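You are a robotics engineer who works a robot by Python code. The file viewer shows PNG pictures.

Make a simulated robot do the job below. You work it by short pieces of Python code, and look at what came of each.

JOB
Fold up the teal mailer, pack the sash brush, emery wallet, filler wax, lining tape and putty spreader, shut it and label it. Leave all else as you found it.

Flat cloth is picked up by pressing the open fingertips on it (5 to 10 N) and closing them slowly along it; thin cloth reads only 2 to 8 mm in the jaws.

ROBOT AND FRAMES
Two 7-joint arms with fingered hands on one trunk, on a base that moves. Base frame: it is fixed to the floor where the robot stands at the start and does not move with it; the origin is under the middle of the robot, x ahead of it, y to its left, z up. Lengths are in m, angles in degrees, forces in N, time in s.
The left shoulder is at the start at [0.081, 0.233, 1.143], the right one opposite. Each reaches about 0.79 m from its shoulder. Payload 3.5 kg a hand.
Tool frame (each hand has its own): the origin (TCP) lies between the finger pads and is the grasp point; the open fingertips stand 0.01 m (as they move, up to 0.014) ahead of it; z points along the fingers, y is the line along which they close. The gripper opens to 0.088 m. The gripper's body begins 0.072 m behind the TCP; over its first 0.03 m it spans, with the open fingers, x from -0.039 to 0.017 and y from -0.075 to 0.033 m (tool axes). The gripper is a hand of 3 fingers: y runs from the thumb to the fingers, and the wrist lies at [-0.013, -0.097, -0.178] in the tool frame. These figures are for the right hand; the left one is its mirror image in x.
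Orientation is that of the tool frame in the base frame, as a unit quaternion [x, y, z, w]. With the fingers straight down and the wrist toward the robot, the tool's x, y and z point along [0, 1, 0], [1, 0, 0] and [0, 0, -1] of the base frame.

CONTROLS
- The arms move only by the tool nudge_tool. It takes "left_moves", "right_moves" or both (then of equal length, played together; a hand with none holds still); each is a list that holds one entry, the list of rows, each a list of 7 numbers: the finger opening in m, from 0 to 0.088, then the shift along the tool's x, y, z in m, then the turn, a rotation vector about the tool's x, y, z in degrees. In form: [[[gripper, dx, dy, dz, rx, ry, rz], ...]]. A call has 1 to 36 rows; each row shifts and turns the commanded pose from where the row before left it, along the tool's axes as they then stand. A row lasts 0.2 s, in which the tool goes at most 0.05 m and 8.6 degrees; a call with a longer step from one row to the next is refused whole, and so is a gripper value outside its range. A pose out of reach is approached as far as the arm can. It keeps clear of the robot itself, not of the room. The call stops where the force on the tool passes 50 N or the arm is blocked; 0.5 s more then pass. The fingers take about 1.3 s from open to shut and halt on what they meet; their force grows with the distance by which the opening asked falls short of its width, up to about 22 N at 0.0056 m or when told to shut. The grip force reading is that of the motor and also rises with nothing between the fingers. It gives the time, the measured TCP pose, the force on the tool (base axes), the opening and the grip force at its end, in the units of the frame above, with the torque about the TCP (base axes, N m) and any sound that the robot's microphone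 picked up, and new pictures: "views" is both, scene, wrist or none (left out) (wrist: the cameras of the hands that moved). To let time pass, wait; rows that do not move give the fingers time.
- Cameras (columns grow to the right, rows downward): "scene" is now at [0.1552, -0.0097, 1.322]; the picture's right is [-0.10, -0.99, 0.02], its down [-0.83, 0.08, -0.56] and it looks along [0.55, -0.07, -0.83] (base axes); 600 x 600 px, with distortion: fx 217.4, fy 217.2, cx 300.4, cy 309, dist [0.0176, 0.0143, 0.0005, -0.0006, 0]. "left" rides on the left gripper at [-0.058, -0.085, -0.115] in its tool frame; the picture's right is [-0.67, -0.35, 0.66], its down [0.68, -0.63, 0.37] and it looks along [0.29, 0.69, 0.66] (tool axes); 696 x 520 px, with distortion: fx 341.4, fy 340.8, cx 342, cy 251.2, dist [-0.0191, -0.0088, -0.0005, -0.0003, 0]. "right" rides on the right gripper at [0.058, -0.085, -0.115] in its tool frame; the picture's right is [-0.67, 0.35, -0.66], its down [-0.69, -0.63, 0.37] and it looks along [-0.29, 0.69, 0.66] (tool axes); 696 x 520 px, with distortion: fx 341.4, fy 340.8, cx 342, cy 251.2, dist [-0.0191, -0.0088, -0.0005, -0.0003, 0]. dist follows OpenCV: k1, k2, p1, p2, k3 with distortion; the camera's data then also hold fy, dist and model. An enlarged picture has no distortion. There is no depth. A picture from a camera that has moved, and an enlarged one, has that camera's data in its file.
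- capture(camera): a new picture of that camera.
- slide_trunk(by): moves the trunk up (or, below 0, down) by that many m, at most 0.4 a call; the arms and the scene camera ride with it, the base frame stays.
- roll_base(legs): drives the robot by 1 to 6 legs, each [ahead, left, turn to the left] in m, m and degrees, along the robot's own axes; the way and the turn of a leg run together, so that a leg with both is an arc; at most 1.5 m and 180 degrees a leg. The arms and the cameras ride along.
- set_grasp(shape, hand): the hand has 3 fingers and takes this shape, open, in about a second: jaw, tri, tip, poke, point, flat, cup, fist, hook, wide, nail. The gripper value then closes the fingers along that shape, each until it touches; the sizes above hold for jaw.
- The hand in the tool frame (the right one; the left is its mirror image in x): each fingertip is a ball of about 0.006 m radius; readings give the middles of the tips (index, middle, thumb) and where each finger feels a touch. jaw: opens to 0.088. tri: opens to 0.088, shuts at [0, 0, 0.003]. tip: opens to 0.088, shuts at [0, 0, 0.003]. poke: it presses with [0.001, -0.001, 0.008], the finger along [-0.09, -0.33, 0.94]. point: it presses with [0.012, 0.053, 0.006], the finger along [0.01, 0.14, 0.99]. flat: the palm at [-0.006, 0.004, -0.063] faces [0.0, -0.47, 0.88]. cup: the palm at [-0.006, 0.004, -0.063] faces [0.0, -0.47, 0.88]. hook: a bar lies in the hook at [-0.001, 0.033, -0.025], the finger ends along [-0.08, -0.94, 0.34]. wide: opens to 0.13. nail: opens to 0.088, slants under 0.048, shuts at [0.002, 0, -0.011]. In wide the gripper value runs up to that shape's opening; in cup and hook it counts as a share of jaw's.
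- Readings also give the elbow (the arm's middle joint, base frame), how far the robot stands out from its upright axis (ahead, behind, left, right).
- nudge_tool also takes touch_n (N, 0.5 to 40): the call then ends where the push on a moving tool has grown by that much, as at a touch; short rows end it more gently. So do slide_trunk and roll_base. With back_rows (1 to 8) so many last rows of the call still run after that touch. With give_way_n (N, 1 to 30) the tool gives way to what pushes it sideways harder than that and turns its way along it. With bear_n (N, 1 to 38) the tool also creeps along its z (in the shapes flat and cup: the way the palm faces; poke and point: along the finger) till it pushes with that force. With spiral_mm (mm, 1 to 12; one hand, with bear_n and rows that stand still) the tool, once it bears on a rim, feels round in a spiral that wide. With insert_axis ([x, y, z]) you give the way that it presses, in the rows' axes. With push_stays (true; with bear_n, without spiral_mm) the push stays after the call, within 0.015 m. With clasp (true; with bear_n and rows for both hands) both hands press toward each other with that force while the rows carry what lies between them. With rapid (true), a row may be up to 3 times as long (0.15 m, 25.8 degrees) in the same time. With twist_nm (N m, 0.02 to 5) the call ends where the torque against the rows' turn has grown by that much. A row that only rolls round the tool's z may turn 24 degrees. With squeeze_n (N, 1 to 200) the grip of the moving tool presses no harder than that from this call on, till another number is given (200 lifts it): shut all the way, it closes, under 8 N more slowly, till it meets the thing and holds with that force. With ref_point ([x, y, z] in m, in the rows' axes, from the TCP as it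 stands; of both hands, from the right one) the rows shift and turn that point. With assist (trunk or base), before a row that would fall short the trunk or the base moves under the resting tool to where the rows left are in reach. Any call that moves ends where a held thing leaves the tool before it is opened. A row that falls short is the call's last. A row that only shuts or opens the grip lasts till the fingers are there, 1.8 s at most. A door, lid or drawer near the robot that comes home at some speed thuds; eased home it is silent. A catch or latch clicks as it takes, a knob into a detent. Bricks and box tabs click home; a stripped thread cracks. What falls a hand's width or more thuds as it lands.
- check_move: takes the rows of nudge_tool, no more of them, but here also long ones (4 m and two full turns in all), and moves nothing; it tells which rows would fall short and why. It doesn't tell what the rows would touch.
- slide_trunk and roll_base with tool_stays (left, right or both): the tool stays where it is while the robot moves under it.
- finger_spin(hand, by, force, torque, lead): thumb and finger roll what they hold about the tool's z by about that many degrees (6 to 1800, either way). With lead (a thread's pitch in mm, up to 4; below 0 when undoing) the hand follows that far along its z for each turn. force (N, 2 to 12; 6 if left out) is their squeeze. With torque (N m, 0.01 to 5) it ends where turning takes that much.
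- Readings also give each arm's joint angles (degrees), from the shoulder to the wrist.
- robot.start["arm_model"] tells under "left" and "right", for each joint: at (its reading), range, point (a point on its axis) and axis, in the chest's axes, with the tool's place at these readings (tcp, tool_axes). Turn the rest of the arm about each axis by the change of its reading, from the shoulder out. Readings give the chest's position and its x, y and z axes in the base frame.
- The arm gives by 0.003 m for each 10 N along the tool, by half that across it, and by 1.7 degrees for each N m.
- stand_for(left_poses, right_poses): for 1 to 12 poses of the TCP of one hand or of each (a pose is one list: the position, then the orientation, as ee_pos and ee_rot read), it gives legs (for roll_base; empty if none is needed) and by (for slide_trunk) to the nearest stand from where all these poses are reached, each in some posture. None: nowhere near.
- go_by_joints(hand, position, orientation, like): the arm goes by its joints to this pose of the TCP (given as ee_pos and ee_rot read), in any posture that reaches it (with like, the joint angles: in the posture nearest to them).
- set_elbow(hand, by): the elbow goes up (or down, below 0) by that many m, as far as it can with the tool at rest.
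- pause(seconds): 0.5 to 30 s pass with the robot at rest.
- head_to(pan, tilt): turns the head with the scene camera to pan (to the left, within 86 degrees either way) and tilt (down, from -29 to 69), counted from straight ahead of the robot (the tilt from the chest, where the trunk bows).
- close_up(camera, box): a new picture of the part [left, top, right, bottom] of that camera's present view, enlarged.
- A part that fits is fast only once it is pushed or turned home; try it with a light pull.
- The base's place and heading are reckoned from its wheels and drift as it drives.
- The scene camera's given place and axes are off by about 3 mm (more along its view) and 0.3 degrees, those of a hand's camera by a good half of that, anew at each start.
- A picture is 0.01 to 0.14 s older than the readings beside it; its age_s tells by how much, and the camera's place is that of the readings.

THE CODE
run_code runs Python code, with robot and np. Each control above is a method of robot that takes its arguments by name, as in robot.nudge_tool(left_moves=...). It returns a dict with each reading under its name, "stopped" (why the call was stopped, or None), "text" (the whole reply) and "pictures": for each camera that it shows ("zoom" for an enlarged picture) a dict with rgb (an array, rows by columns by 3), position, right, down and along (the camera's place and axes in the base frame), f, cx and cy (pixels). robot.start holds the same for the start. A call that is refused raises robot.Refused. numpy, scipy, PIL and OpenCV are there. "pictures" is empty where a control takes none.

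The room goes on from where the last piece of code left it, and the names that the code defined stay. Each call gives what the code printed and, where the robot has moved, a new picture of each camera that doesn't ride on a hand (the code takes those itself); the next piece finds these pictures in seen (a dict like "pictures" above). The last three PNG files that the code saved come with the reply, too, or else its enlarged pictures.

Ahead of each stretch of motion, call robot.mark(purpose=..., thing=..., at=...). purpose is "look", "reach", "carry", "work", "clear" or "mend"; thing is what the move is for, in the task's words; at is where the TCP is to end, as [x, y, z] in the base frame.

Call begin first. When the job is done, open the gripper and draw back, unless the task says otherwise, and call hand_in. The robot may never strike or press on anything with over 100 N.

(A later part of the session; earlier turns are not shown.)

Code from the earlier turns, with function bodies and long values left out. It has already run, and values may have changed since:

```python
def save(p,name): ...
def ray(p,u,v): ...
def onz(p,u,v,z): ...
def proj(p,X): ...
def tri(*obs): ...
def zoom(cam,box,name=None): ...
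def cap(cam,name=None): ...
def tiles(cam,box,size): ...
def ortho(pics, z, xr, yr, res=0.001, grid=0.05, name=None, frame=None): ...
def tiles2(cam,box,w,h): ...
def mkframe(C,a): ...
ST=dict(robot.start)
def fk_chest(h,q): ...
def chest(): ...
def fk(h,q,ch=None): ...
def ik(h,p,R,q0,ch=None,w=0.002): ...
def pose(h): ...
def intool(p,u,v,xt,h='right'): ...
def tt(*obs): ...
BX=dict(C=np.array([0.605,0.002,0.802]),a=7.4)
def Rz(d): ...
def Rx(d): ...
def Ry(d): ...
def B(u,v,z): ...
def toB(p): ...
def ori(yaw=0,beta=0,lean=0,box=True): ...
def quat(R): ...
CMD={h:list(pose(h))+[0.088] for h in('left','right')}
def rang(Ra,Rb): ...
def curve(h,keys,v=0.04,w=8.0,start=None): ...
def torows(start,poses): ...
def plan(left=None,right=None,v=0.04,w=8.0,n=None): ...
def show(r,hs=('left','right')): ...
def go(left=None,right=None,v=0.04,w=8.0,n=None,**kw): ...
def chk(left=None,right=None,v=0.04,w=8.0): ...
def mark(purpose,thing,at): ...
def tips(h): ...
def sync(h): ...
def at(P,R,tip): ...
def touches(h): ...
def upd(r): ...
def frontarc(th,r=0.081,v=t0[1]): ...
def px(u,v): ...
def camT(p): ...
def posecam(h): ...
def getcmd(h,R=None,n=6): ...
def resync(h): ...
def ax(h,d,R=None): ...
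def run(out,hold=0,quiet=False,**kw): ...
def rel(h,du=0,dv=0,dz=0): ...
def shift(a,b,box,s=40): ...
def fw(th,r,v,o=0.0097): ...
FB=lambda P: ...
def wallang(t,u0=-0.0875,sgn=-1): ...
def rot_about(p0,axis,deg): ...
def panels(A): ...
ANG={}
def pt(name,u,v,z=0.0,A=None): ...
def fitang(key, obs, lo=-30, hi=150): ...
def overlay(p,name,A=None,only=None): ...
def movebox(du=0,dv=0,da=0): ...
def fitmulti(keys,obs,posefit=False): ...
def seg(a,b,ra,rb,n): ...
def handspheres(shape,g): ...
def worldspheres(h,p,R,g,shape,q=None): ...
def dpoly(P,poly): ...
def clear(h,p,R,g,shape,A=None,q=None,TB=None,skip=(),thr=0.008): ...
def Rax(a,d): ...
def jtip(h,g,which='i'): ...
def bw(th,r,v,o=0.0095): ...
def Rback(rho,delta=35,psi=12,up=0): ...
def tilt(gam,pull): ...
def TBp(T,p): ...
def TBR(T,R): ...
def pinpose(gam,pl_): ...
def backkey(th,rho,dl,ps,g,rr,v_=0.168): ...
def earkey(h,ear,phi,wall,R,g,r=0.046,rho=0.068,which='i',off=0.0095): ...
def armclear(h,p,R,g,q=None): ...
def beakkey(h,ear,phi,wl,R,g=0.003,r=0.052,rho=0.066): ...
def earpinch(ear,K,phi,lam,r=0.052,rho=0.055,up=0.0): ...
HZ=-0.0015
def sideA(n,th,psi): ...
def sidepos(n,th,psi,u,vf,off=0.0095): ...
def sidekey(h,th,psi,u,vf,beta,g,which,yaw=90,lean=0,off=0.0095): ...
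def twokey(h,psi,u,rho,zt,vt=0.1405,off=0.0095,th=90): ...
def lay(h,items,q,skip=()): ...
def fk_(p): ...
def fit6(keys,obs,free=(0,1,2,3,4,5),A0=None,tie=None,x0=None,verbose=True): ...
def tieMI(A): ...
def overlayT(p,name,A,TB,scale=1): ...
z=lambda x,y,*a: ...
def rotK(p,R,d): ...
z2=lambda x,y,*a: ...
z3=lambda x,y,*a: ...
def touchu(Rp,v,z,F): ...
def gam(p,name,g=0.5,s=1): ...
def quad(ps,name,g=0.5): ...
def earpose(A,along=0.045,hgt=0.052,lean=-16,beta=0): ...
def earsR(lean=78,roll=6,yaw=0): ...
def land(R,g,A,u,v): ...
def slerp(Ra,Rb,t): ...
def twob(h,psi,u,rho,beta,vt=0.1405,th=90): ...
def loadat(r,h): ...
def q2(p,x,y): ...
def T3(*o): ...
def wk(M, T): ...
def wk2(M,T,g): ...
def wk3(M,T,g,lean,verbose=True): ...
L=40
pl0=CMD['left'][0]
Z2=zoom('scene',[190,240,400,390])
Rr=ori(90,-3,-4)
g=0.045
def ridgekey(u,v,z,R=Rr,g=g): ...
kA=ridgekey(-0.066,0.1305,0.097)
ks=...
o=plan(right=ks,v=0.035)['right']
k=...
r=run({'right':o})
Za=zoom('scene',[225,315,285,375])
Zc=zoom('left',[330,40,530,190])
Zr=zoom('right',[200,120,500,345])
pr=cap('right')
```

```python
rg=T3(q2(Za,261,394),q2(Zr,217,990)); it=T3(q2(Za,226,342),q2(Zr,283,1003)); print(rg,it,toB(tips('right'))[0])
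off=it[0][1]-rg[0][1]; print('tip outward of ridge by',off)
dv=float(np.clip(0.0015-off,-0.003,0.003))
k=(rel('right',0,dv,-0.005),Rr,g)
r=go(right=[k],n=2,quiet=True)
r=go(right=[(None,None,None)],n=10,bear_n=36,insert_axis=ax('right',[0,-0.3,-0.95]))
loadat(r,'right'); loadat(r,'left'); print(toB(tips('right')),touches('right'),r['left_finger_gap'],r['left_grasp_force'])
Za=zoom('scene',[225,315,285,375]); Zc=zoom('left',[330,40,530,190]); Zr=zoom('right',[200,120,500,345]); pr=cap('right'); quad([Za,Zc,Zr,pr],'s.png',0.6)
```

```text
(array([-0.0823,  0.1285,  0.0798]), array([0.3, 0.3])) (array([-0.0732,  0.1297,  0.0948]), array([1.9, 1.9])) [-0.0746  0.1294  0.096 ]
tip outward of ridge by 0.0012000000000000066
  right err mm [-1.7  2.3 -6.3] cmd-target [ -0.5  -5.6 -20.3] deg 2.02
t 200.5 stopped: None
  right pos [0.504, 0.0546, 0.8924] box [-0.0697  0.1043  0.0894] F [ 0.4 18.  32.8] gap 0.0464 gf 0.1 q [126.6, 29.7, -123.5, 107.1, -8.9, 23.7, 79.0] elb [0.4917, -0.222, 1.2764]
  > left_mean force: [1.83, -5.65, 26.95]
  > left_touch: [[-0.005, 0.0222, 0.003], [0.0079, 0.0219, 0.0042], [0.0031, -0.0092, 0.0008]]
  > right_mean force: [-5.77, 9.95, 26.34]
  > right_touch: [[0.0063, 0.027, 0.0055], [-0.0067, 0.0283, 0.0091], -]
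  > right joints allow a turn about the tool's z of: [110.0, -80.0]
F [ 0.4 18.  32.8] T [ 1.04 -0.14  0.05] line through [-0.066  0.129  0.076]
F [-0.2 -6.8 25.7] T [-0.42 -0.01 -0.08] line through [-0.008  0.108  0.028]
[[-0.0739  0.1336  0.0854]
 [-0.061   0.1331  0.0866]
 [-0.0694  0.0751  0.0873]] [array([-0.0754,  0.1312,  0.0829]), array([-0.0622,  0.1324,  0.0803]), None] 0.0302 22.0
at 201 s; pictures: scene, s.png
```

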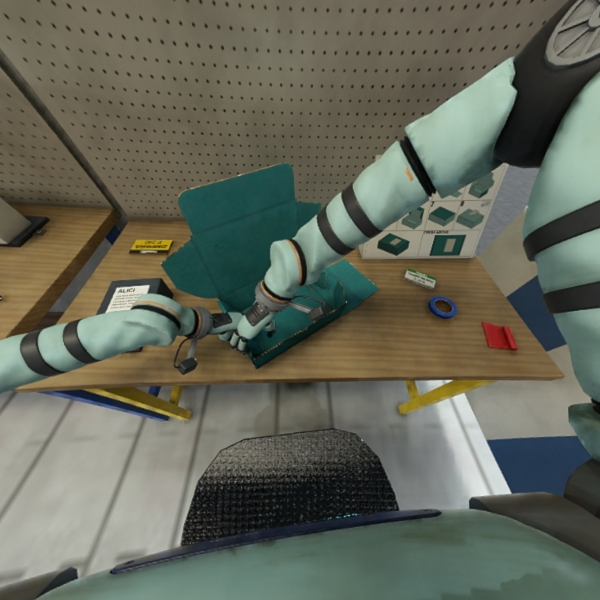

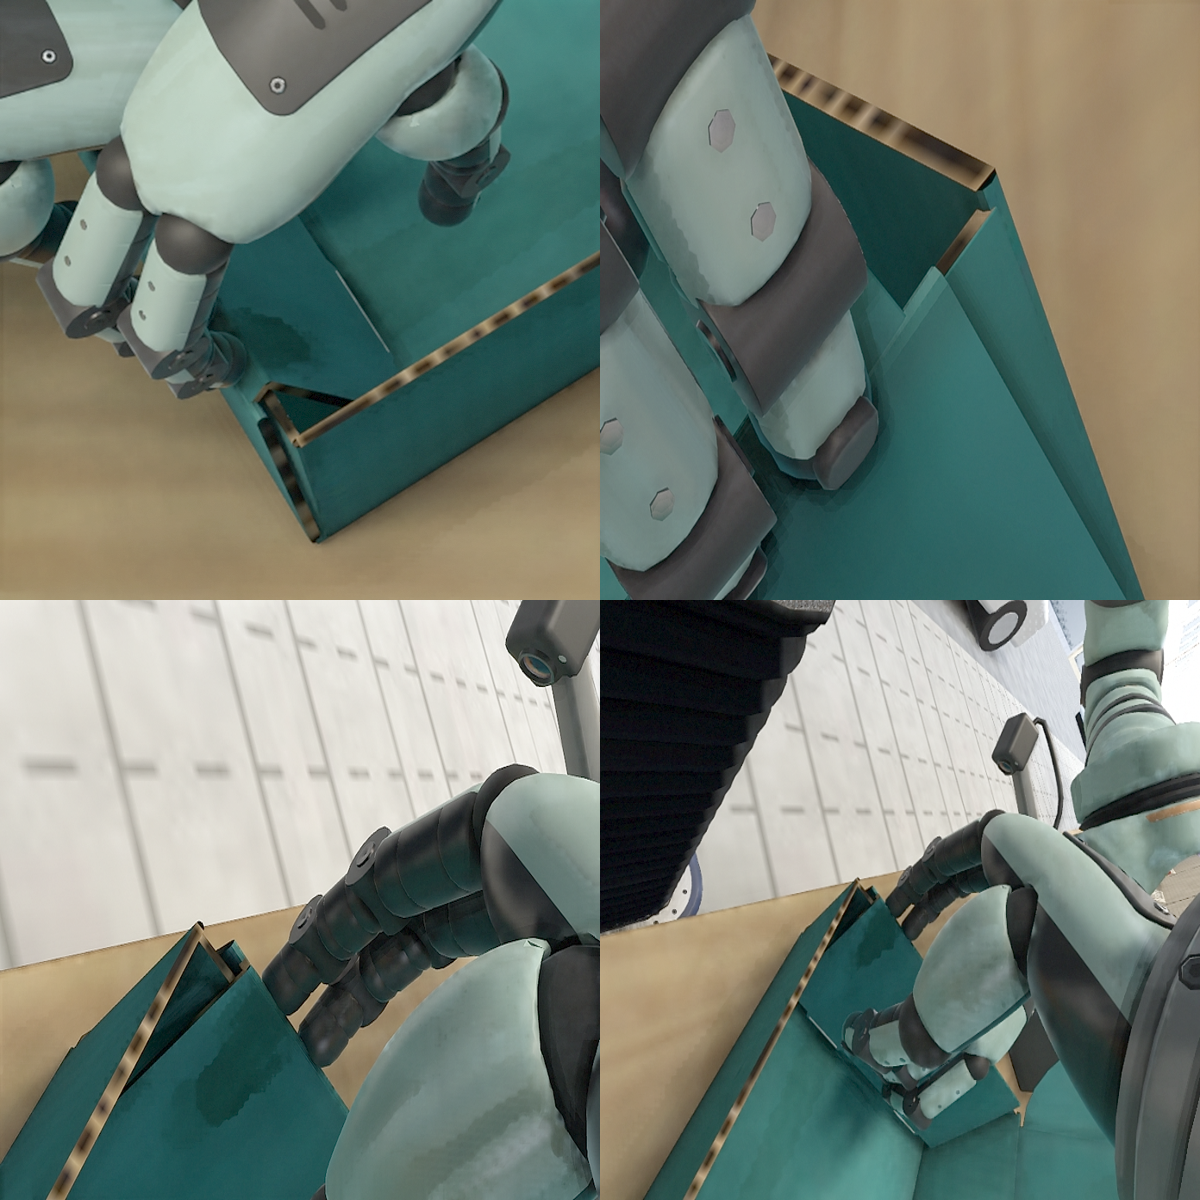

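```python
resync('right'); pr0,Rr0=pose('right')
kl=wk3((0.048,-0.1475,0.096),(-0.118,0.102),0.13,L)
ks=[(pr0+[0,0,0.012],Rr,0.047),(B(-0.064,0.06,0.122),slerp(Rr,kl[1],0.12),0.06),(B(-0.04,-0.04,0.128),slerp(Rr,kl[1],0.55),0.10),kl]
chk(right=ks)
mark('mend','teal mailer: hold both end walls upright',kl[0])
r=go(right=ks,v=0.038,hold=1)
print(toB(tips('right')),r['left_wrist_force'],r['left_finger_gap'])
Z2=zoom('scene',[190,240,400,390]); gam(Z2,'s.png',0.7,2); pl=cap('left','l.png')
```

```text
yaw,pitch [-11.6   1.3] thumb [-0.0904 -0.118   0.102 ]
15 rows: every row is in reach
right fingertips at the last pose, as now bent (base frame): [[0.686, -0.107, 0.895], [0.688, -0.118, 0.886], [0.631, -0.128, 0.893]]
  right err mm [ 0.7 -0.2 -0.1] cmd-target [-0.  -0.3  1. ] deg 0.29
t 205.0 stopped: None
  right pos [0.6601, -0.1208, 0.8941] box [-0.0187 -0.1249  0.0911] F [ 0.1 -0.5 -0.4] gap 0.1301 gf 0.1 q [105.9, 65.7, -122.2, 105.4, 35.7, 6.3, 111.0] elb [0.4508, -0.4184, 1.212]
  > left_touch: [[-0.0051, 0.0206, 0.0034], [0.0083, 0.021, 0.0038], [0.0017, -0.0084, 0.0017]]
  > right joints allow a turn about the tool's z of: [30.0, -350.0]
[[ 0.0508 -0.1447  0.1038]
 [ 0.048  -0.1533  0.0913]
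 [-0.0899 -0.119   0.1017]] [-2.7, -0.5, 28.1] 0.0308
at 205 s; pictures: scene, s.png, l.png
```

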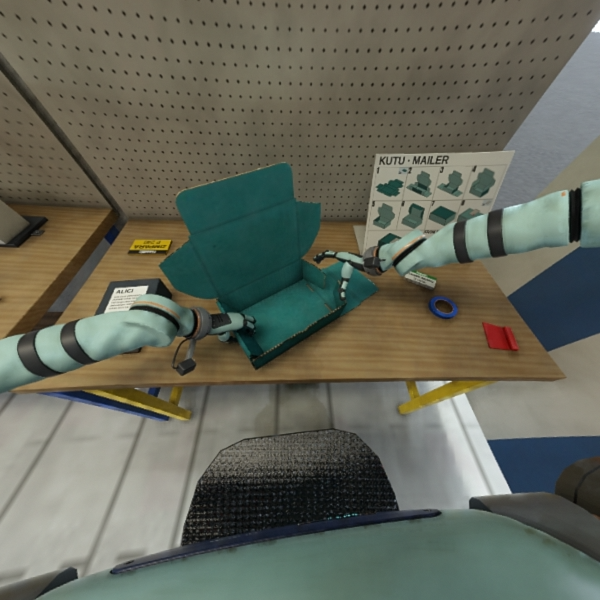

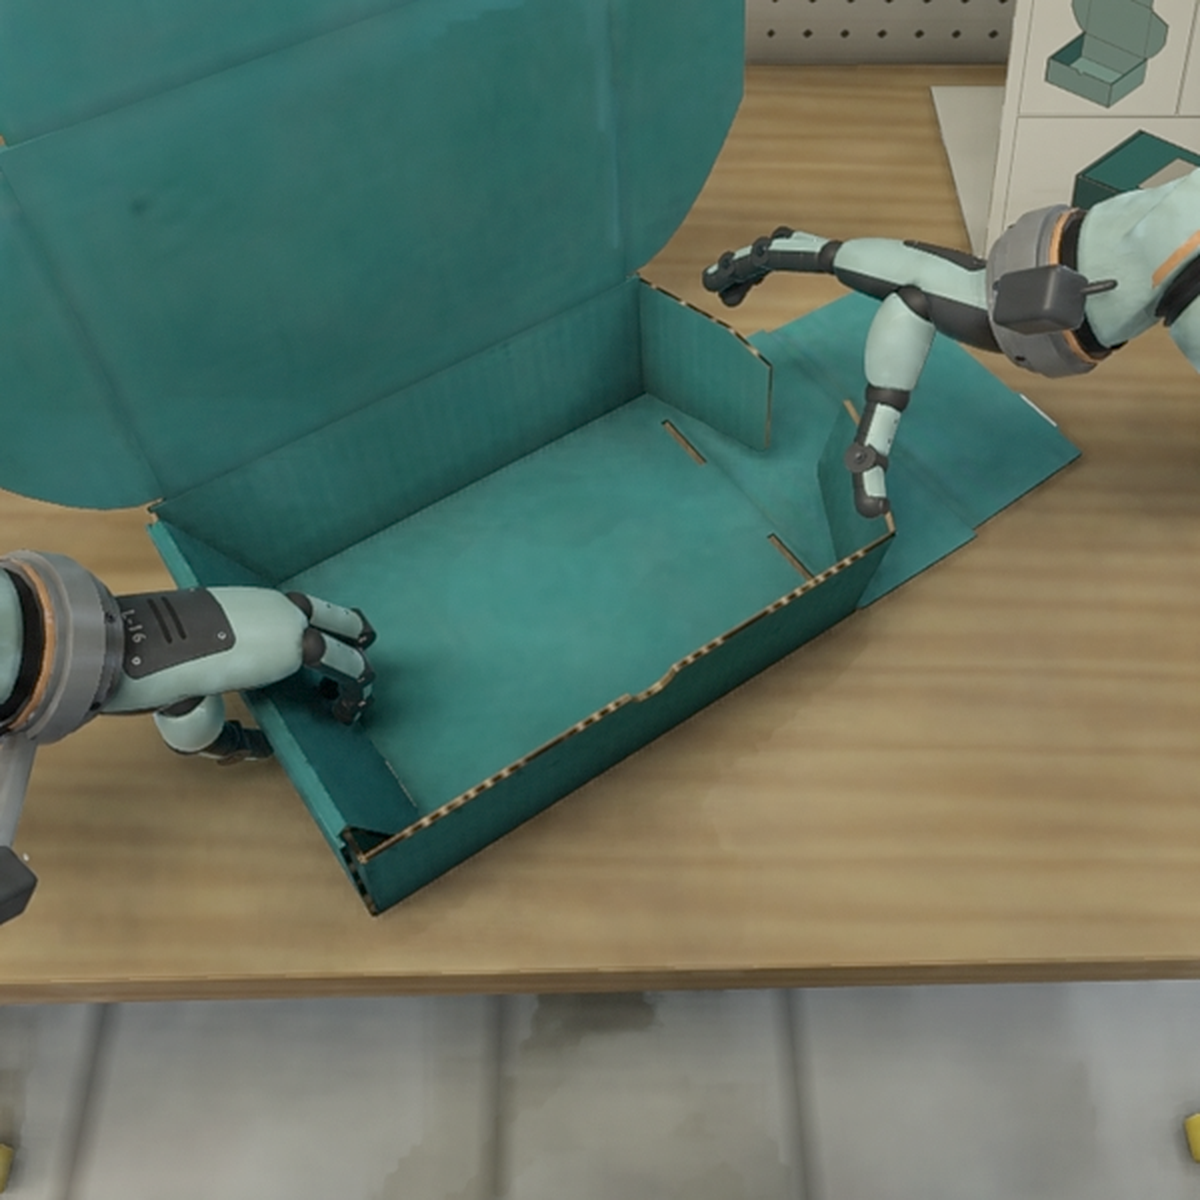

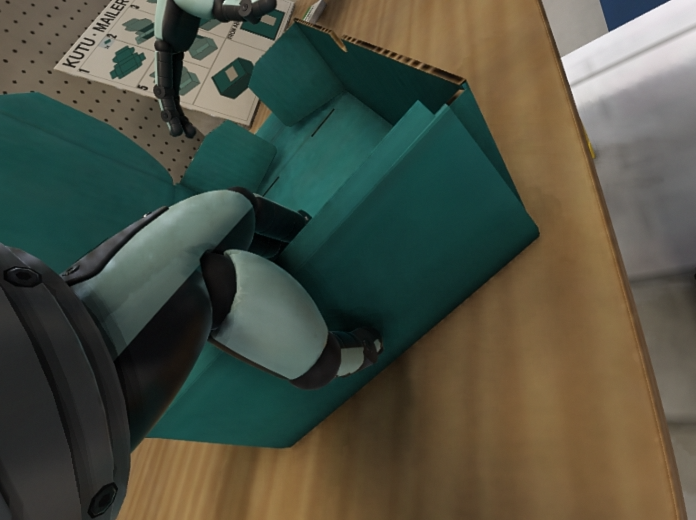

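```python
obs=[z2(341,849,'OL',-.0875,.215,-.003),z2(363,861,'F',-.168,.13,-.0015),z2(893,533,'F',-.168,-.13,-.0015),z2(376,914,'base',-.089,.132,-.003),z2(1081,455,'IR',-.081,-.299),z2(975,537,'OR',-.0875,-.215),z2(665,421,'base',.064,-.127),z2(703,463,'base',.028,-.127),z2(770,536,'base',-.028,-.127),z2(151,509,'K',.168,.13,-.0015),z2(638,276,'K',.168,-.13,-.0015),z2(767,449,'KR',.0895,-.212,-.0015),z2(771,364,'KR',.15,-.212,-.0015),z2(728,327,'KR',.162,-.187,-.0015),z2(745,96,'WR',.243,-.194),
 (pl,467,82,'F',-.168,.13,-.003),(pl,448,106,'OL',-.0875,.215,-.003),(pl,540,234,'base',-.0875,.1325,-.003),(pl,290,448,'base',.0875,.1325,-.003),(pl,297,18,'F',-.168,-.13,-.0015),(pl,224,121,'KR',.15,-.212,-.0015)]
A1,TB1=fit6(['F','K','KR'],obs,A0=dict(ANG),free=(0,1,5))
ANG.update({k:float(v) for k,v in A1.items()}); movebox(TB1[0,3],TB1[1,3],np.degrees(np.arctan2(TB1[1,0],TB1[0,0])))
E=pt('KR',.1626,-.179,HZ); print(E)
resync('right'); resync('left'); pl0,_=pose('left'); print(toB(pl0),toB(CMD['left'][0]))
oR=plan(right=[wk3((E[0]-0.002,E[1]-0.004,0.087),(-0.120,0.098),0.13,L),wk3((E[0]-0.002,E[1]-0.003,E[2]+0.0015),(-0.120,0.096),0.13,L)],n=3)['right']
kL=(pl0+[0,0,0.0015],CMD['left'][1],0.037)
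oL=[(p,R,gg) for (p,R,_),gg in zip(plan(left=[kL],n=3)['left'],(0.0,0.0,0.037))]
r=run({'left':oL,'right':oR},hold=1)
print(toB(tips('right')),touches('right'),toB(tips('left')),touches('left'))
Za=zoom('scene',[290,245,350,305]); Zb=zoom('left',[130,70,290,230]); Zc=zoom('right',[280,130,480,310]); Z2=zoom('scene',[190,240,400,390]); quad([Za,Zb,Zc],'l.png',0.6); overlayT(Z2,'s.png',ANG,np.eye(4),2)
```

```text
{'F': 83.8, 'K': 82.8, 'KR': 73.3} pose mm/deg [-0.1  0.6  0.   0.   0.  -0. ] 
res [[-1.1, -1.9], [-1.5, -0.4], [0.3, -0.1], [1.1, 2.4], [1.1, -0.6], [1.3, -1.5], [-0.2, -0.2], [0.7, 0.3], [0.2, -0.6], [-1.7, -0.7], [-0.7, -1.1], [0.1, 1.2], [-0.1, -0.5], [0.5, -1.1], [0.2, 0.3], [1.0, -1.4], [-0.9, -0.6], [1.5, 0.9], [-0.4, 1.6], [-4.0, -0.7], [1.4, -0.9]]
box {'C': array([ 0.6153, -0.0021,  0.803 ]), 'a': np.float64(29.088999839655678)}
[ 0.0503 -0.1441  0.0789]
[-0.0076  0.1238  0.0309] [-0.006   0.1264  0.0203]
yaw,pitch [-11.1   3.3] thumb [-0.0901 -0.12    0.098 ]
yaw,pitch [-10.7   5.2] thumb [-0.0898 -0.12    0.096 ]
  left err mm [-0.6 -1.3  0.7] cmd-target [ 0.4 -0.4 -0.3] deg 0.37
  right err mm [ 0.8  0.4 -0.6] cmd-target [-0.1  0.1  0.3] deg 0.45
t 207.0 stopped: None
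  left pos [0.5486, 0.101, 0.8361] box [-0.0082  0.1225  0.0331] F [-0.2 -0.4  2.1] gap 0.0382 gf 0.1 q [50.6, 62.8, -57.1, 127.6, 71.5, -56.2, 29.7] elb [0.3919, 0.4658, 1.0265]
  right pos [0.6596, -0.1205, 0.8828] box [-0.0188 -0.125   0.0798] F [ 0.4 -0.1  0. ] gap 0.1302 gf 0.1 q [109.5, 62.1, -128.8, 102.9, 35.1, 11.1, 113.1] elb [0.4609, -0.404, 1.2229]
  > left_touch: [[-0.0049, 0.0228, 0.0042], [0.0087, 0.0232, 0.0042], [0.0024, -0.0108, 0.0009]]
  > left joints allow a turn about the tool's z of: [260.0, -80.0]
  > right joints allow a turn about the tool's z of: [20.0, -130.0]
[[ 0.0501 -0.1423  0.0863]
 [ 0.0482 -0.1522  0.0753]
 [-0.0893 -0.1204  0.0951]] [] [[-0.0139  0.0962  0.0332]
 [ 0.001   0.0956  0.0326]
 [-0.0062  0.1398  0.0324]] [array([-0.0131,  0.0995,  0.0305]), array([0.0005, 0.099 , 0.0306]), array([-0.0057,  0.1332,  0.0315])]
at 207 s; pictures: scene, l.png, s.png
```

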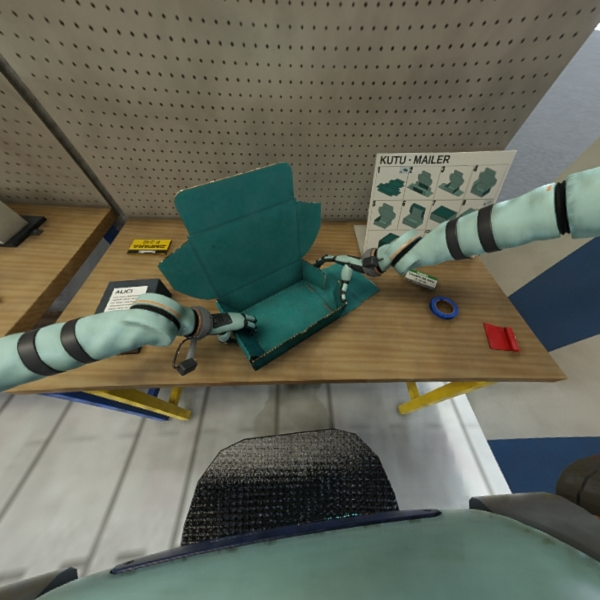

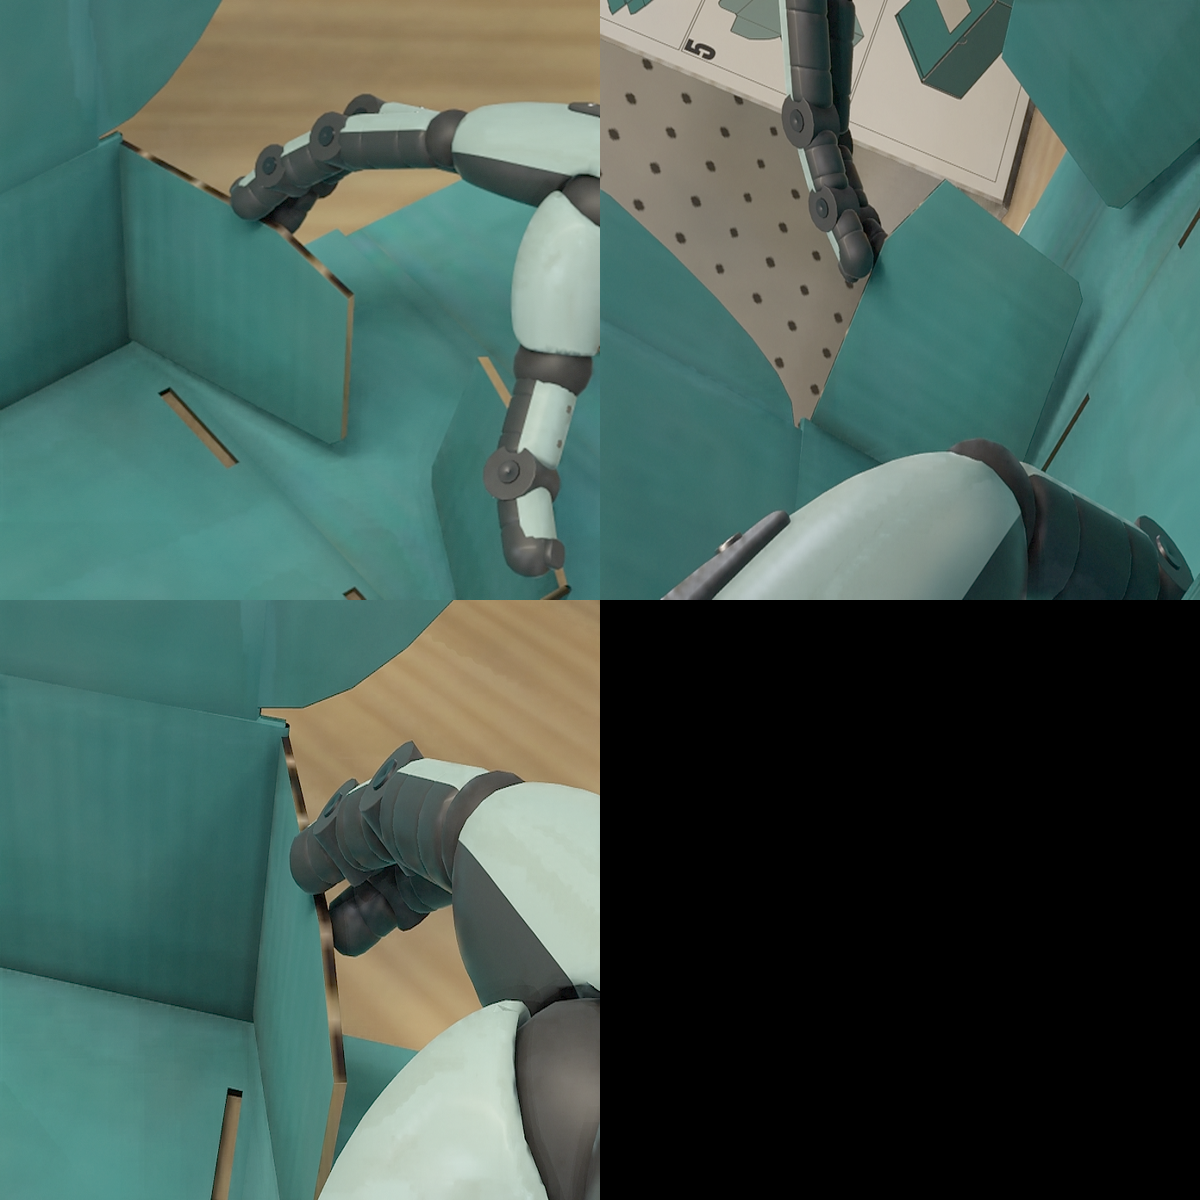

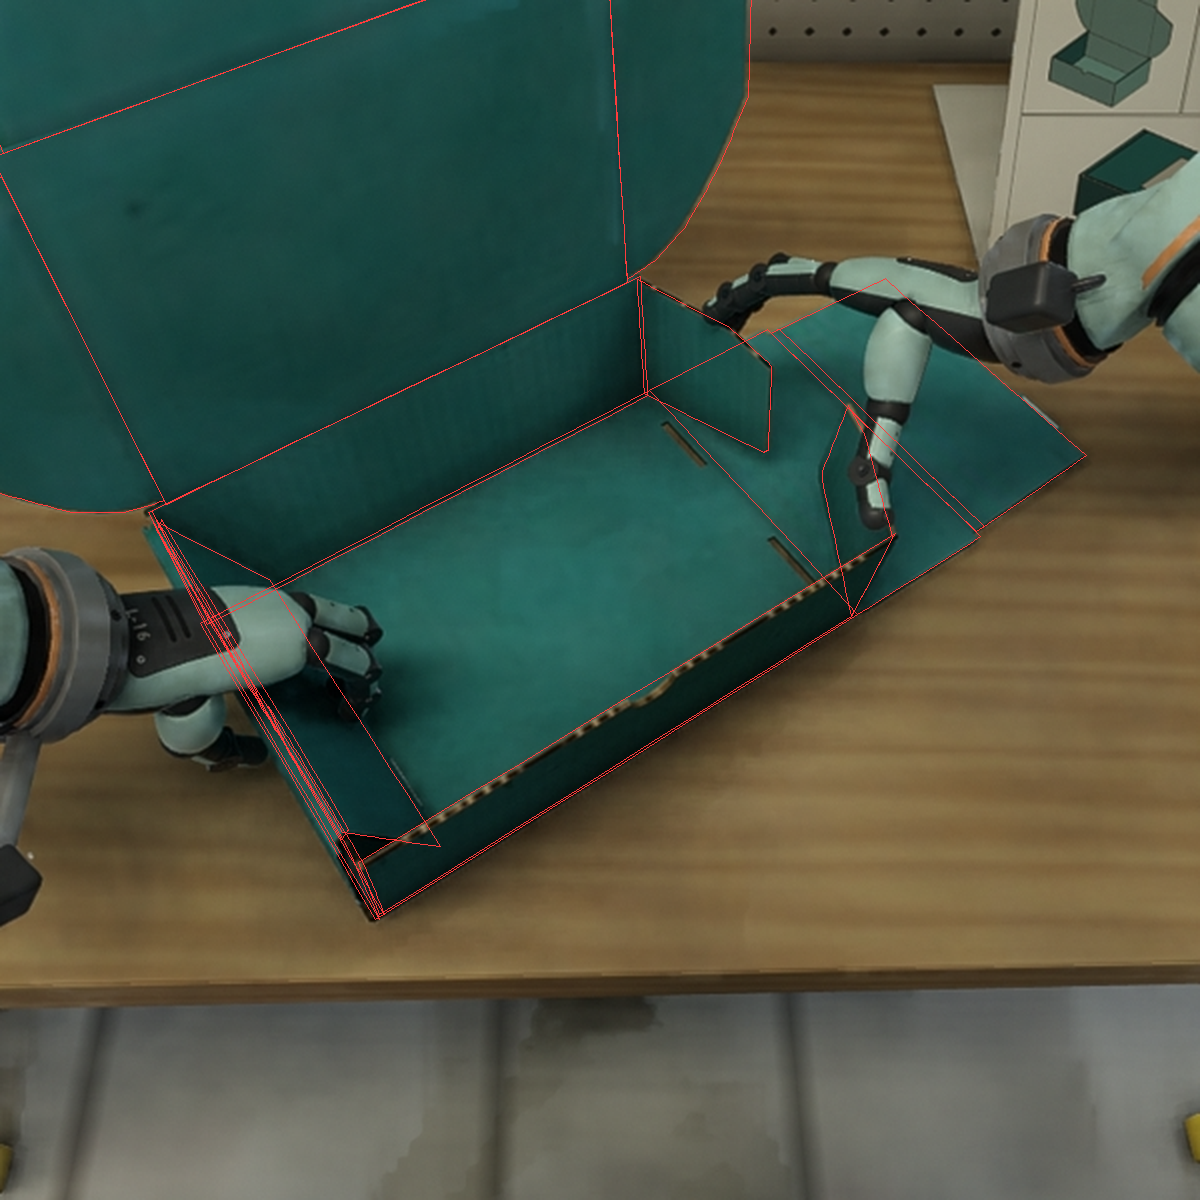

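```python
print(ANG,BX)
pl=cap('left'); pr=cap('right'); Z2=zoom('scene',[190,240,400,390]); ps=cap('scene')
quad([pl,pr,Z2,ps],'q.png',0.6)
```

```text
{'F': 83.79938722926335, 'FL': 90.0, 'FR': 61.52648359246518, 'K': 82.84814161277298, 'lid': 0.608669223148542, 'WL': -0.8086177413124873, 'WR': 2.3706077423217278, 'KL': 90.0, 'KR': 73.25672267264711, 'tuck': 2.6, 'OL': 90.30097203211808, 'ML': 39.0, 'IL': 115.0, 'MR': 0.0} {'C': array([ 0.6153, -0.0021,  0.803 ]), 'a': np.float64(29.088999839655678)}
at 207 s; pictures: q.png
```

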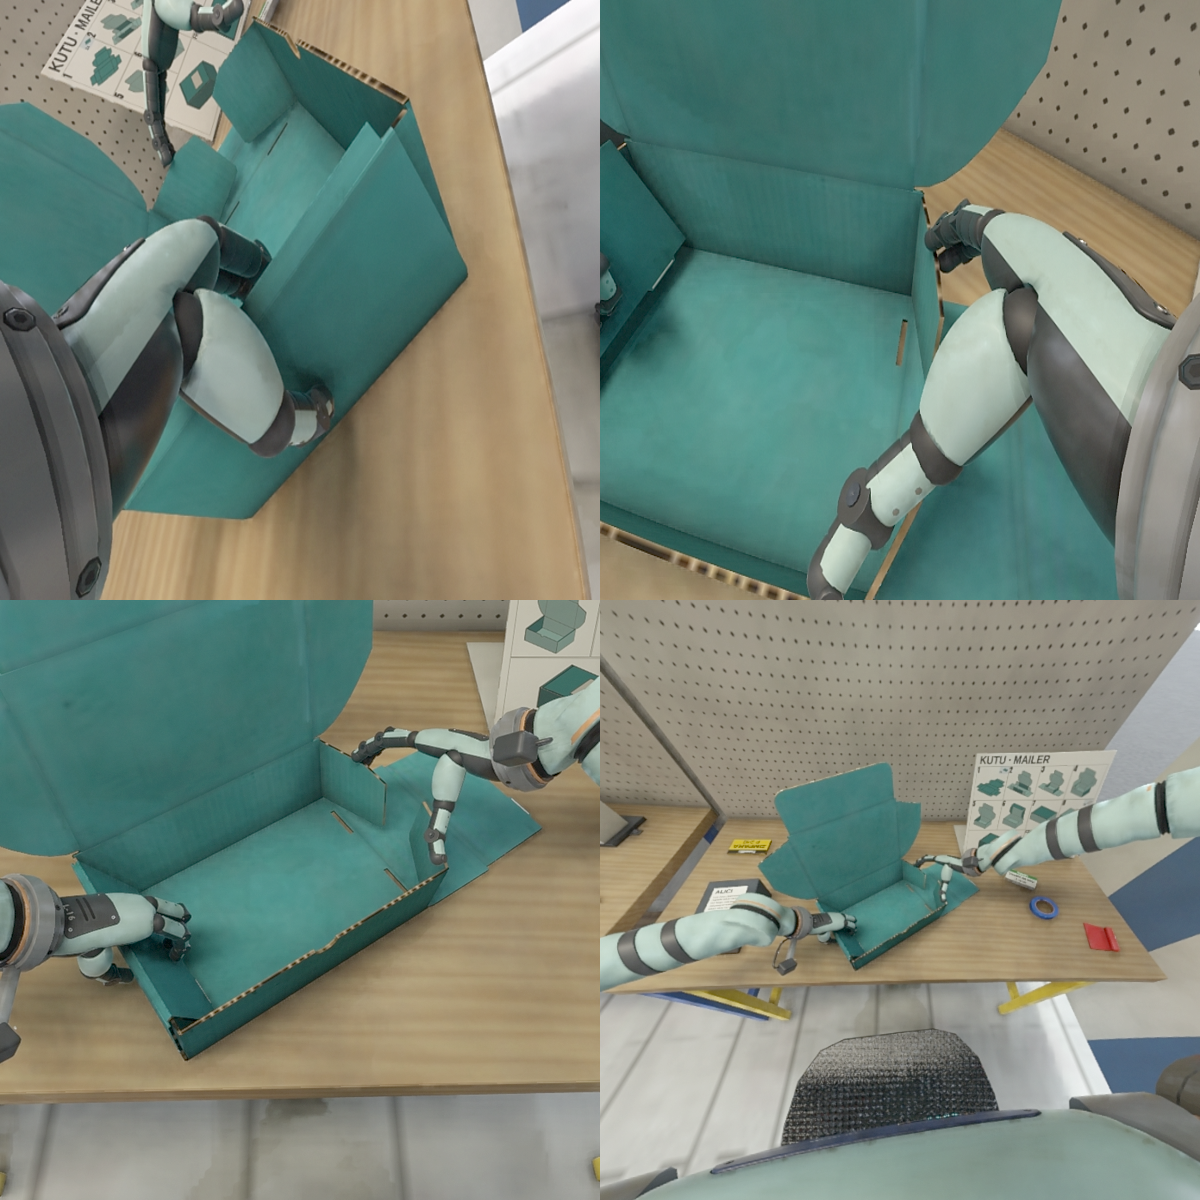

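```python
ks=[wk3((0.049,-0.1425,0.078),(-0.120,0.095),0.13,L),wk3((0.043,-0.137,0.0745),(-0.119,0.093),0.13,L),wk3((0.0345,-0.130,0.0705),(-0.117,0.091),0.13,L)]
mark('work','mailer: hold the back and front walls upright',ks[-1][0])
r=go(right=ks,n=5,hold=1)
print(toB(tips('right')).round(4),touches('right')); loadat(r,'right'); loadat(r,'left')
pl=cap('left'); pr=cap('right'); Z2=zoom('scene',[190,240,400,390]); ps=cap('scene')
quad([pl,pr,Z2,ps],'q.png',0.6)
```

```text
yaw,pitch [-8.8  5.8] thumb [-0.0898 -0.12    0.095 ]
yaw,pitch [-6.9  6.4] thumb [-0.0963 -0.119   0.093 ]
yaw,pitch [-4.9  7.2] thumb [-0.105 -0.117  0.091]
  right err mm [-0.3 -0.1 -0.1] cmd-target [0.  0.1 0.5] deg 0.45
t 208.9 stopped: None
  right pos [0.6403, -0.1202, 0.8759] box [-0.0356 -0.1154  0.0729] F [ 0.7 -0.3  4.6] gap 0.13 gf 0.0 q [112.2, 59.8, -133.7, 102.5, 31.2, 17.5, 112.5] elb [0.4652, -0.3938, 1.2287]
  > left_touch: [[-0.0058, 0.022, 0.0041], -, [0.0019, -0.0112, 0.0009]]
  > right_touch: [[0.0017, 0.0776, -0.0109], -, -]
  > right joints allow a turn about the tool's z of: [20.0, -120.0]
[[ 0.0367 -0.1258  0.0773]
 [ 0.0336 -0.1359  0.0659]
 [-0.1055 -0.1176  0.0906]] [array([ 0.0418, -0.128 ,  0.0731]), None, None]
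F [ 0.7 -0.3  4.6] T [-0.08 -0.3  -0.01] line through [ 0.028 -0.131  0.062]
F [-0.7 -0.2  0.4] T [-0.01 -0.02  0.  ] line through [0.001 0.118 0.047]
at 209 s; pictures: scene, q.png
```

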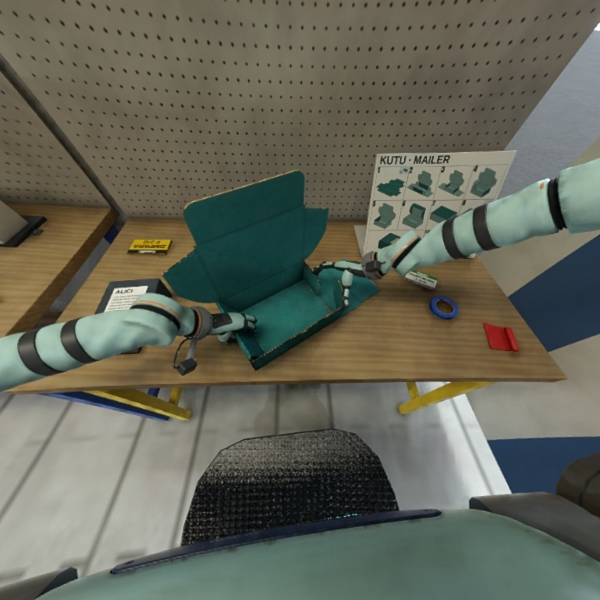

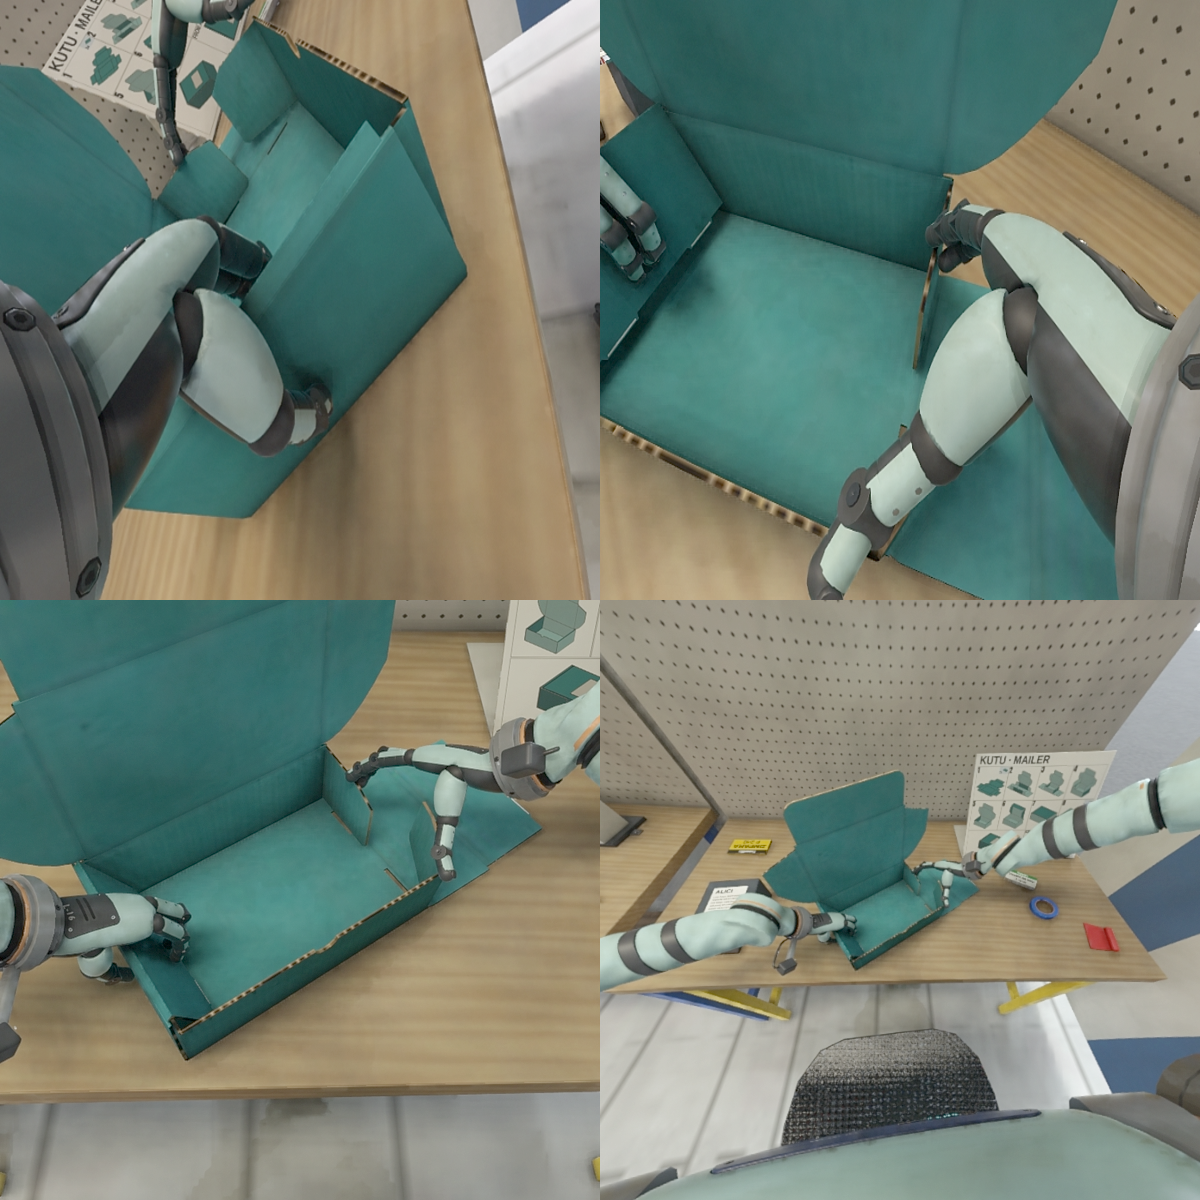

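```python
A=dict(ANG); A['K']=90; A['KR']=88; A['F']=83
M0=(0.0345,-0.130,0.0705)
for T in [(-0.119,0.083),(-0.118,0.076),(-0.10,0.074),(-0.085,0.074),(-0.07,0.074)]:
    k=wk3(M0,T,0.13,L)
    print(clear('right',*k,'wide',A=A,thr=0.004))
    S=handspheres('wide',0.13); print(' index',toB(k[0]+k[1]@S['itip'][0][0]).round(4))
print(pt('F',-0.1685,-0.1,-0.003,A),pt('F',-0.1685,-0.1,0,A))
chk(right=[wk3(M0,(-0.118,0.076),0.13,L),wk3(M0,(-0.075,0.074),0.13,L)])
```

```text
yaw,pitch [-4.1  3.9] thumb [-0.1061 -0.119   0.083 ]
[(-4.7, 'mmid', 'KR'), (-2.6, 'mtip', 'KR'), (-0.5, 'tmid', 'F'), (0.4, 'imid', 'KR'), (1.2, 'ttip', 'F'), (3.2, 'tmid', 'FR')]
 index [ 0.0336 -0.1164  0.0663]
yaw,pitch [-4.4  1.1] thumb [-0.1065 -0.118   0.076 ]
[(-6.9, 'tmid', 'F'), (-4.7, 'mmid', 'KR'), (-2.6, 'mtip', 'KR'), (-0.7, 'tmid', 'FR'), (0.4, 'imid', 'KR'), (1.9, 'ttip', 'F')]
 index [ 0.0339 -0.1164  0.0662]
yaw,pitch [-11.8   0.3] thumb [-0.1039 -0.1     0.074 ]
[(-5.9, 'tmid', 'F'), (-5.8, 'mmid', 'KR'), (-2.7, 'mtip', 'KR'), (-1.7, 'ttip', 'F'), (0.9, 'imid', 'KR')]
 index [ 0.0357 -0.1164  0.0662]
yaw,pitch [-18.1   0.3] thumb [-0.0997 -0.085   0.074 ]
[(-6.9, 'mmid', 'KR'), (-6.6, 'ttip', 'F'), (-2.7, 'mtip', 'KR'), (-2.5, 'tmid', 'F'), (1.3, 'imid', 'KR')]
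 index [ 0.0372 -0.1166  0.0662]
yaw,pitch [-24.7   0.3] thumb [-0.0937 -0.07    0.074 ]
[(-7.5, 'mmid', 'KR'), (-3.0, 'ttip', 'F'), (-2.8, 'mtip', 'KR'), (1.7, 'imid', 'KR'), (2.7, 'tmid', 'F')]
 index [ 0.0387 -0.117   0.0662]
[-0.0989 -0.1     0.0787] [-0.0959 -0.1     0.0791]
yaw,pitch [-4.4  1.1] thumb [-0.1065 -0.118   0.076 ]
yaw,pitch [-22.4   0.3] thumb [-0.096 -0.075  0.074]
4 rows: every row is in reach
right fingertips at the last pose, as now bent (base frame): [[0.709, -0.094, 0.881], [0.71, -0.105, 0.869], [0.568, -0.115, 0.877]]
at 209 s; pictures: scene
```

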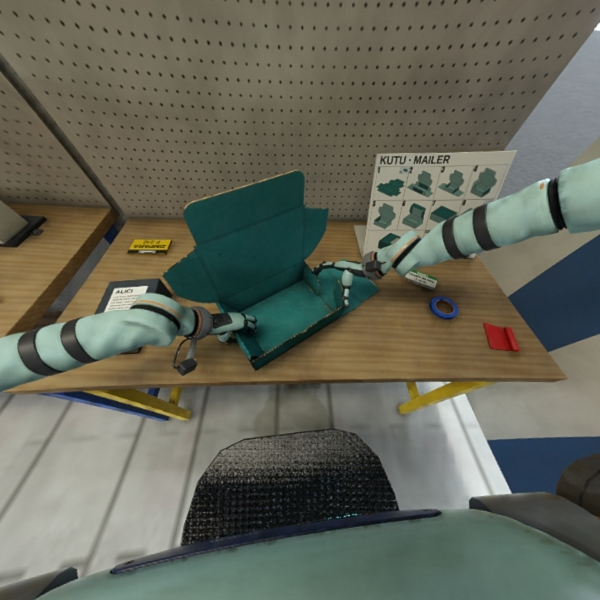

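```python
ks=[wk3(M0,(-0.115,0.082),0.13,L),wk3(M0,(-0.106,0.077),0.13,L),wk3(M0,(-0.092,0.075),0.13,L)]
r=go(right=ks,n=6,hold=1)
print(toB(tips('right')).round(4),touches('right')); loadat(r,'right'); loadat(r,'left')
pl=cap('left'); pr=cap('right'); Z2=zoom('scene',[190,240,400,390]); ps=cap('scene')
quad([pl,pr,Z2,ps],'q.png',0.6)
```

```text
yaw,pitch [-5.7  3.5] thumb [-0.1059 -0.115   0.082 ]
yaw,pitch [-9.4  1.5] thumb [-0.1049 -0.106   0.077 ]
yaw,pitch [-15.2   0.7] thumb [-0.1019 -0.092   0.075 ]
  right err mm [-0.8  0.3  2.2] cmd-target [ 0.1 -0.2 -0.1] deg 0.81
t 210.8 stopped: None
  right pos [0.6372, -0.1076, 0.8702] box [-0.0321 -0.1029  0.0672] F [-1.6 -1.7  8.1] gap 0.1296 gf 0.1 q [91.1, 68.9, -106.3, 111.8, 39.0, -8.3, 109.4] elb [0.4368, -0.4456, 1.1657]
  > left_touch: [[-0.0055, 0.0224, 0.0036], -, [0.0019, -0.0114, 0.0002]]
  > right_touch: [[0.001, 0.0723, -0.0106], [-0.0064, 0.074, -0.0073], [-0.001, -0.0591, -0.016]]
  > right joints allow a turn about the tool's z of: [130.0, -360.0]
[[ 0.034  -0.1243  0.078 ]
 [ 0.0334 -0.1356  0.0691]
 [-0.1023 -0.0917  0.0793]] [array([ 0.0364, -0.1273,  0.0742]), array([ 0.0369, -0.1312,  0.0668]), array([-0.0918, -0.0984,  0.0803])]
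F [-1.6 -1.7  8.1] T [-0.02  0.44  0.08] line through [-0.084 -0.103  0.057]
F [-0.2  2.1 -0.3] T [-0.02 -0.02 -0.01] line through [-0.016  0.125  0.043]
at 211 s; pictures: scene, q.png
```

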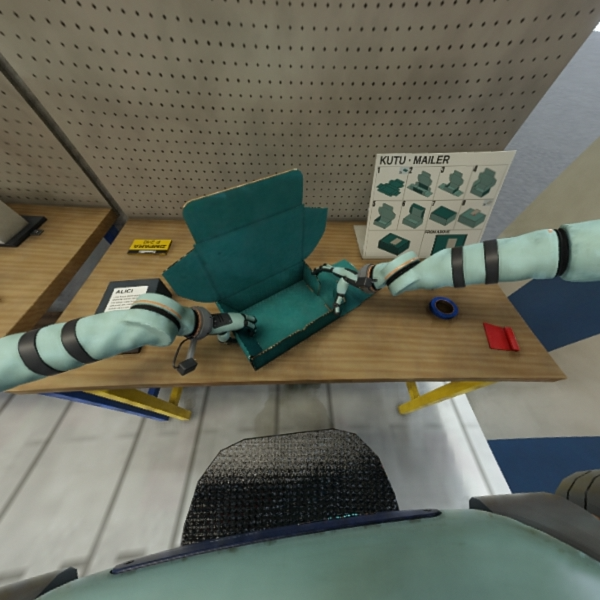

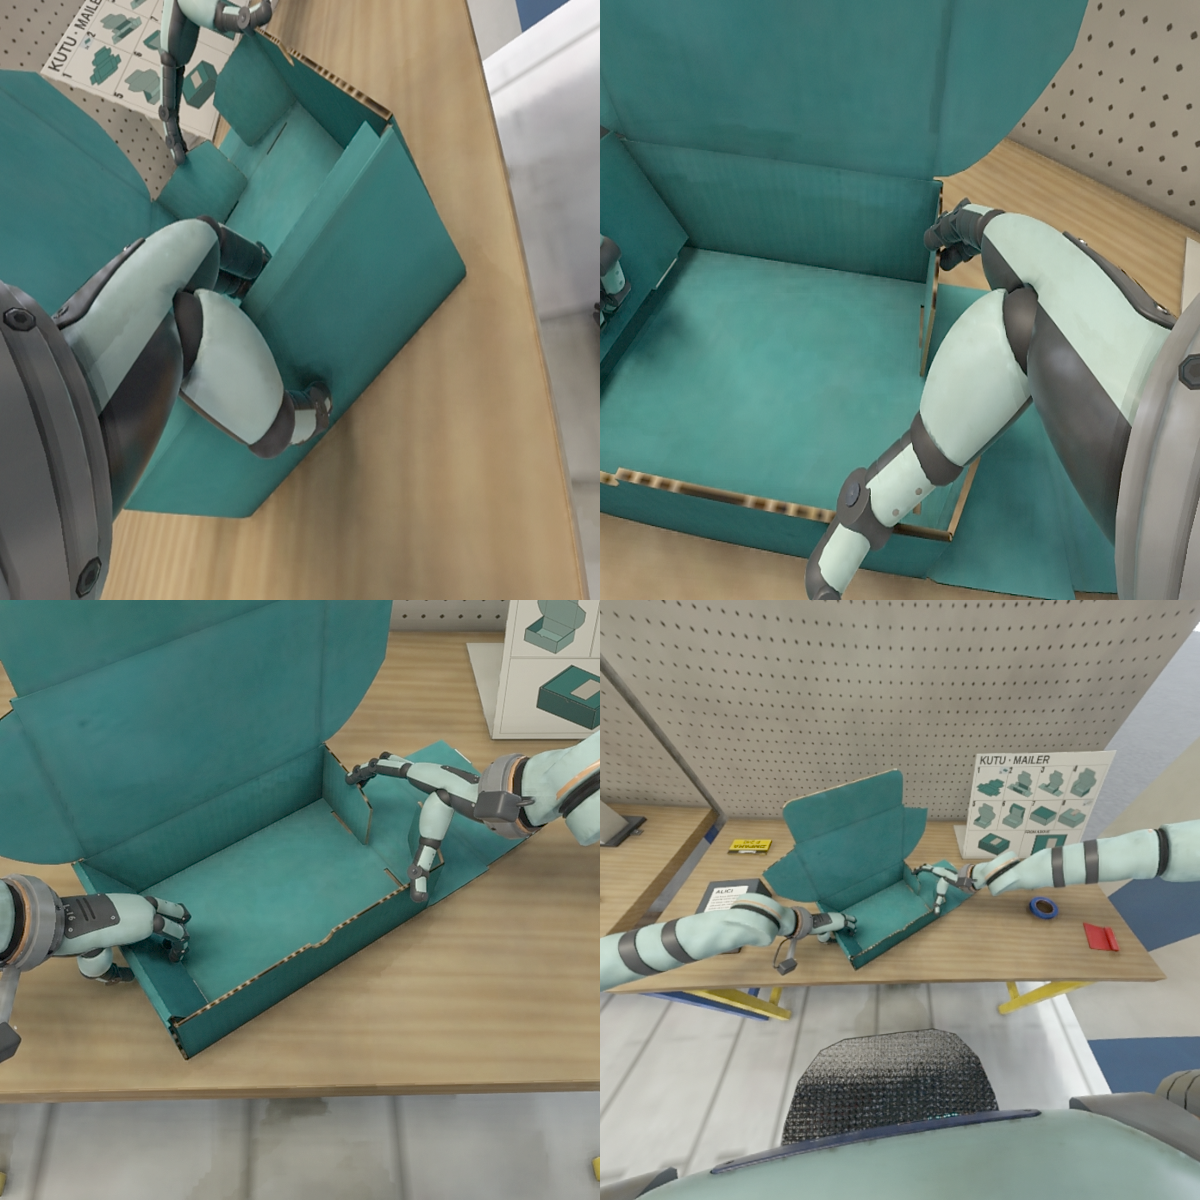

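```python
ANG['K']=90; ANG['F']=89; ANG['KR']=88
print(toB(CMD['left'][0]),CMD['left'][2],toB(tips('left')).round(4),touches('left'))
for psi in (150,156,162,168,174,180):
    k,A=twob('left',psi,-0.008,0.05,4)
    print(psi,toB(k[0]).round(4),round(k[2],4),round(rang(k[1],CMD['left'][1]),1),sidepos('L',90,psi,0,0.271).round(4),pt('IL',0,0.303,0,A).round(4))
gam(pl,'a.png',0.6,2)
```

```text
[-0.0076  0.1238  0.0324] 0.037 [[-0.0144  0.0982  0.0312]
 [-0.0003  0.0969  0.0309]
 [-0.0071  0.1395  0.0292]] [array([-0.0151,  0.1012,  0.0293]), None, array([-0.0075,  0.1352,  0.0304])]
150 [-0.01    0.1181  0.0448] 0.0323 0.0 [0.     0.0948 0.0433] [0.     0.087  0.0108]
156 [-0.01    0.1203  0.0416] 0.0281 0.0 [0.     0.099  0.0398] [0.     0.0946 0.0067]
162 [-0.01    0.1227  0.0388] 0.0236 0.0 [0.     0.1035 0.0369] [0.     0.1027 0.0035]
168 [-0.01    0.1252  0.0366] 0.0188 0.0 [0.     0.1083 0.0344] [0.     0.111  0.0011]
174 [-0.01    0.1278  0.0348] 0.0137 0.0 [0.     0.1133 0.0324] [ 0.      0.1194 -0.0004]
180 [-0.01    0.1306  0.0336] 0.0086 0.0 [0.     0.1185 0.031 ] [ 0.     0.128 -0.001]
at 211 s; pictures: a.png
```

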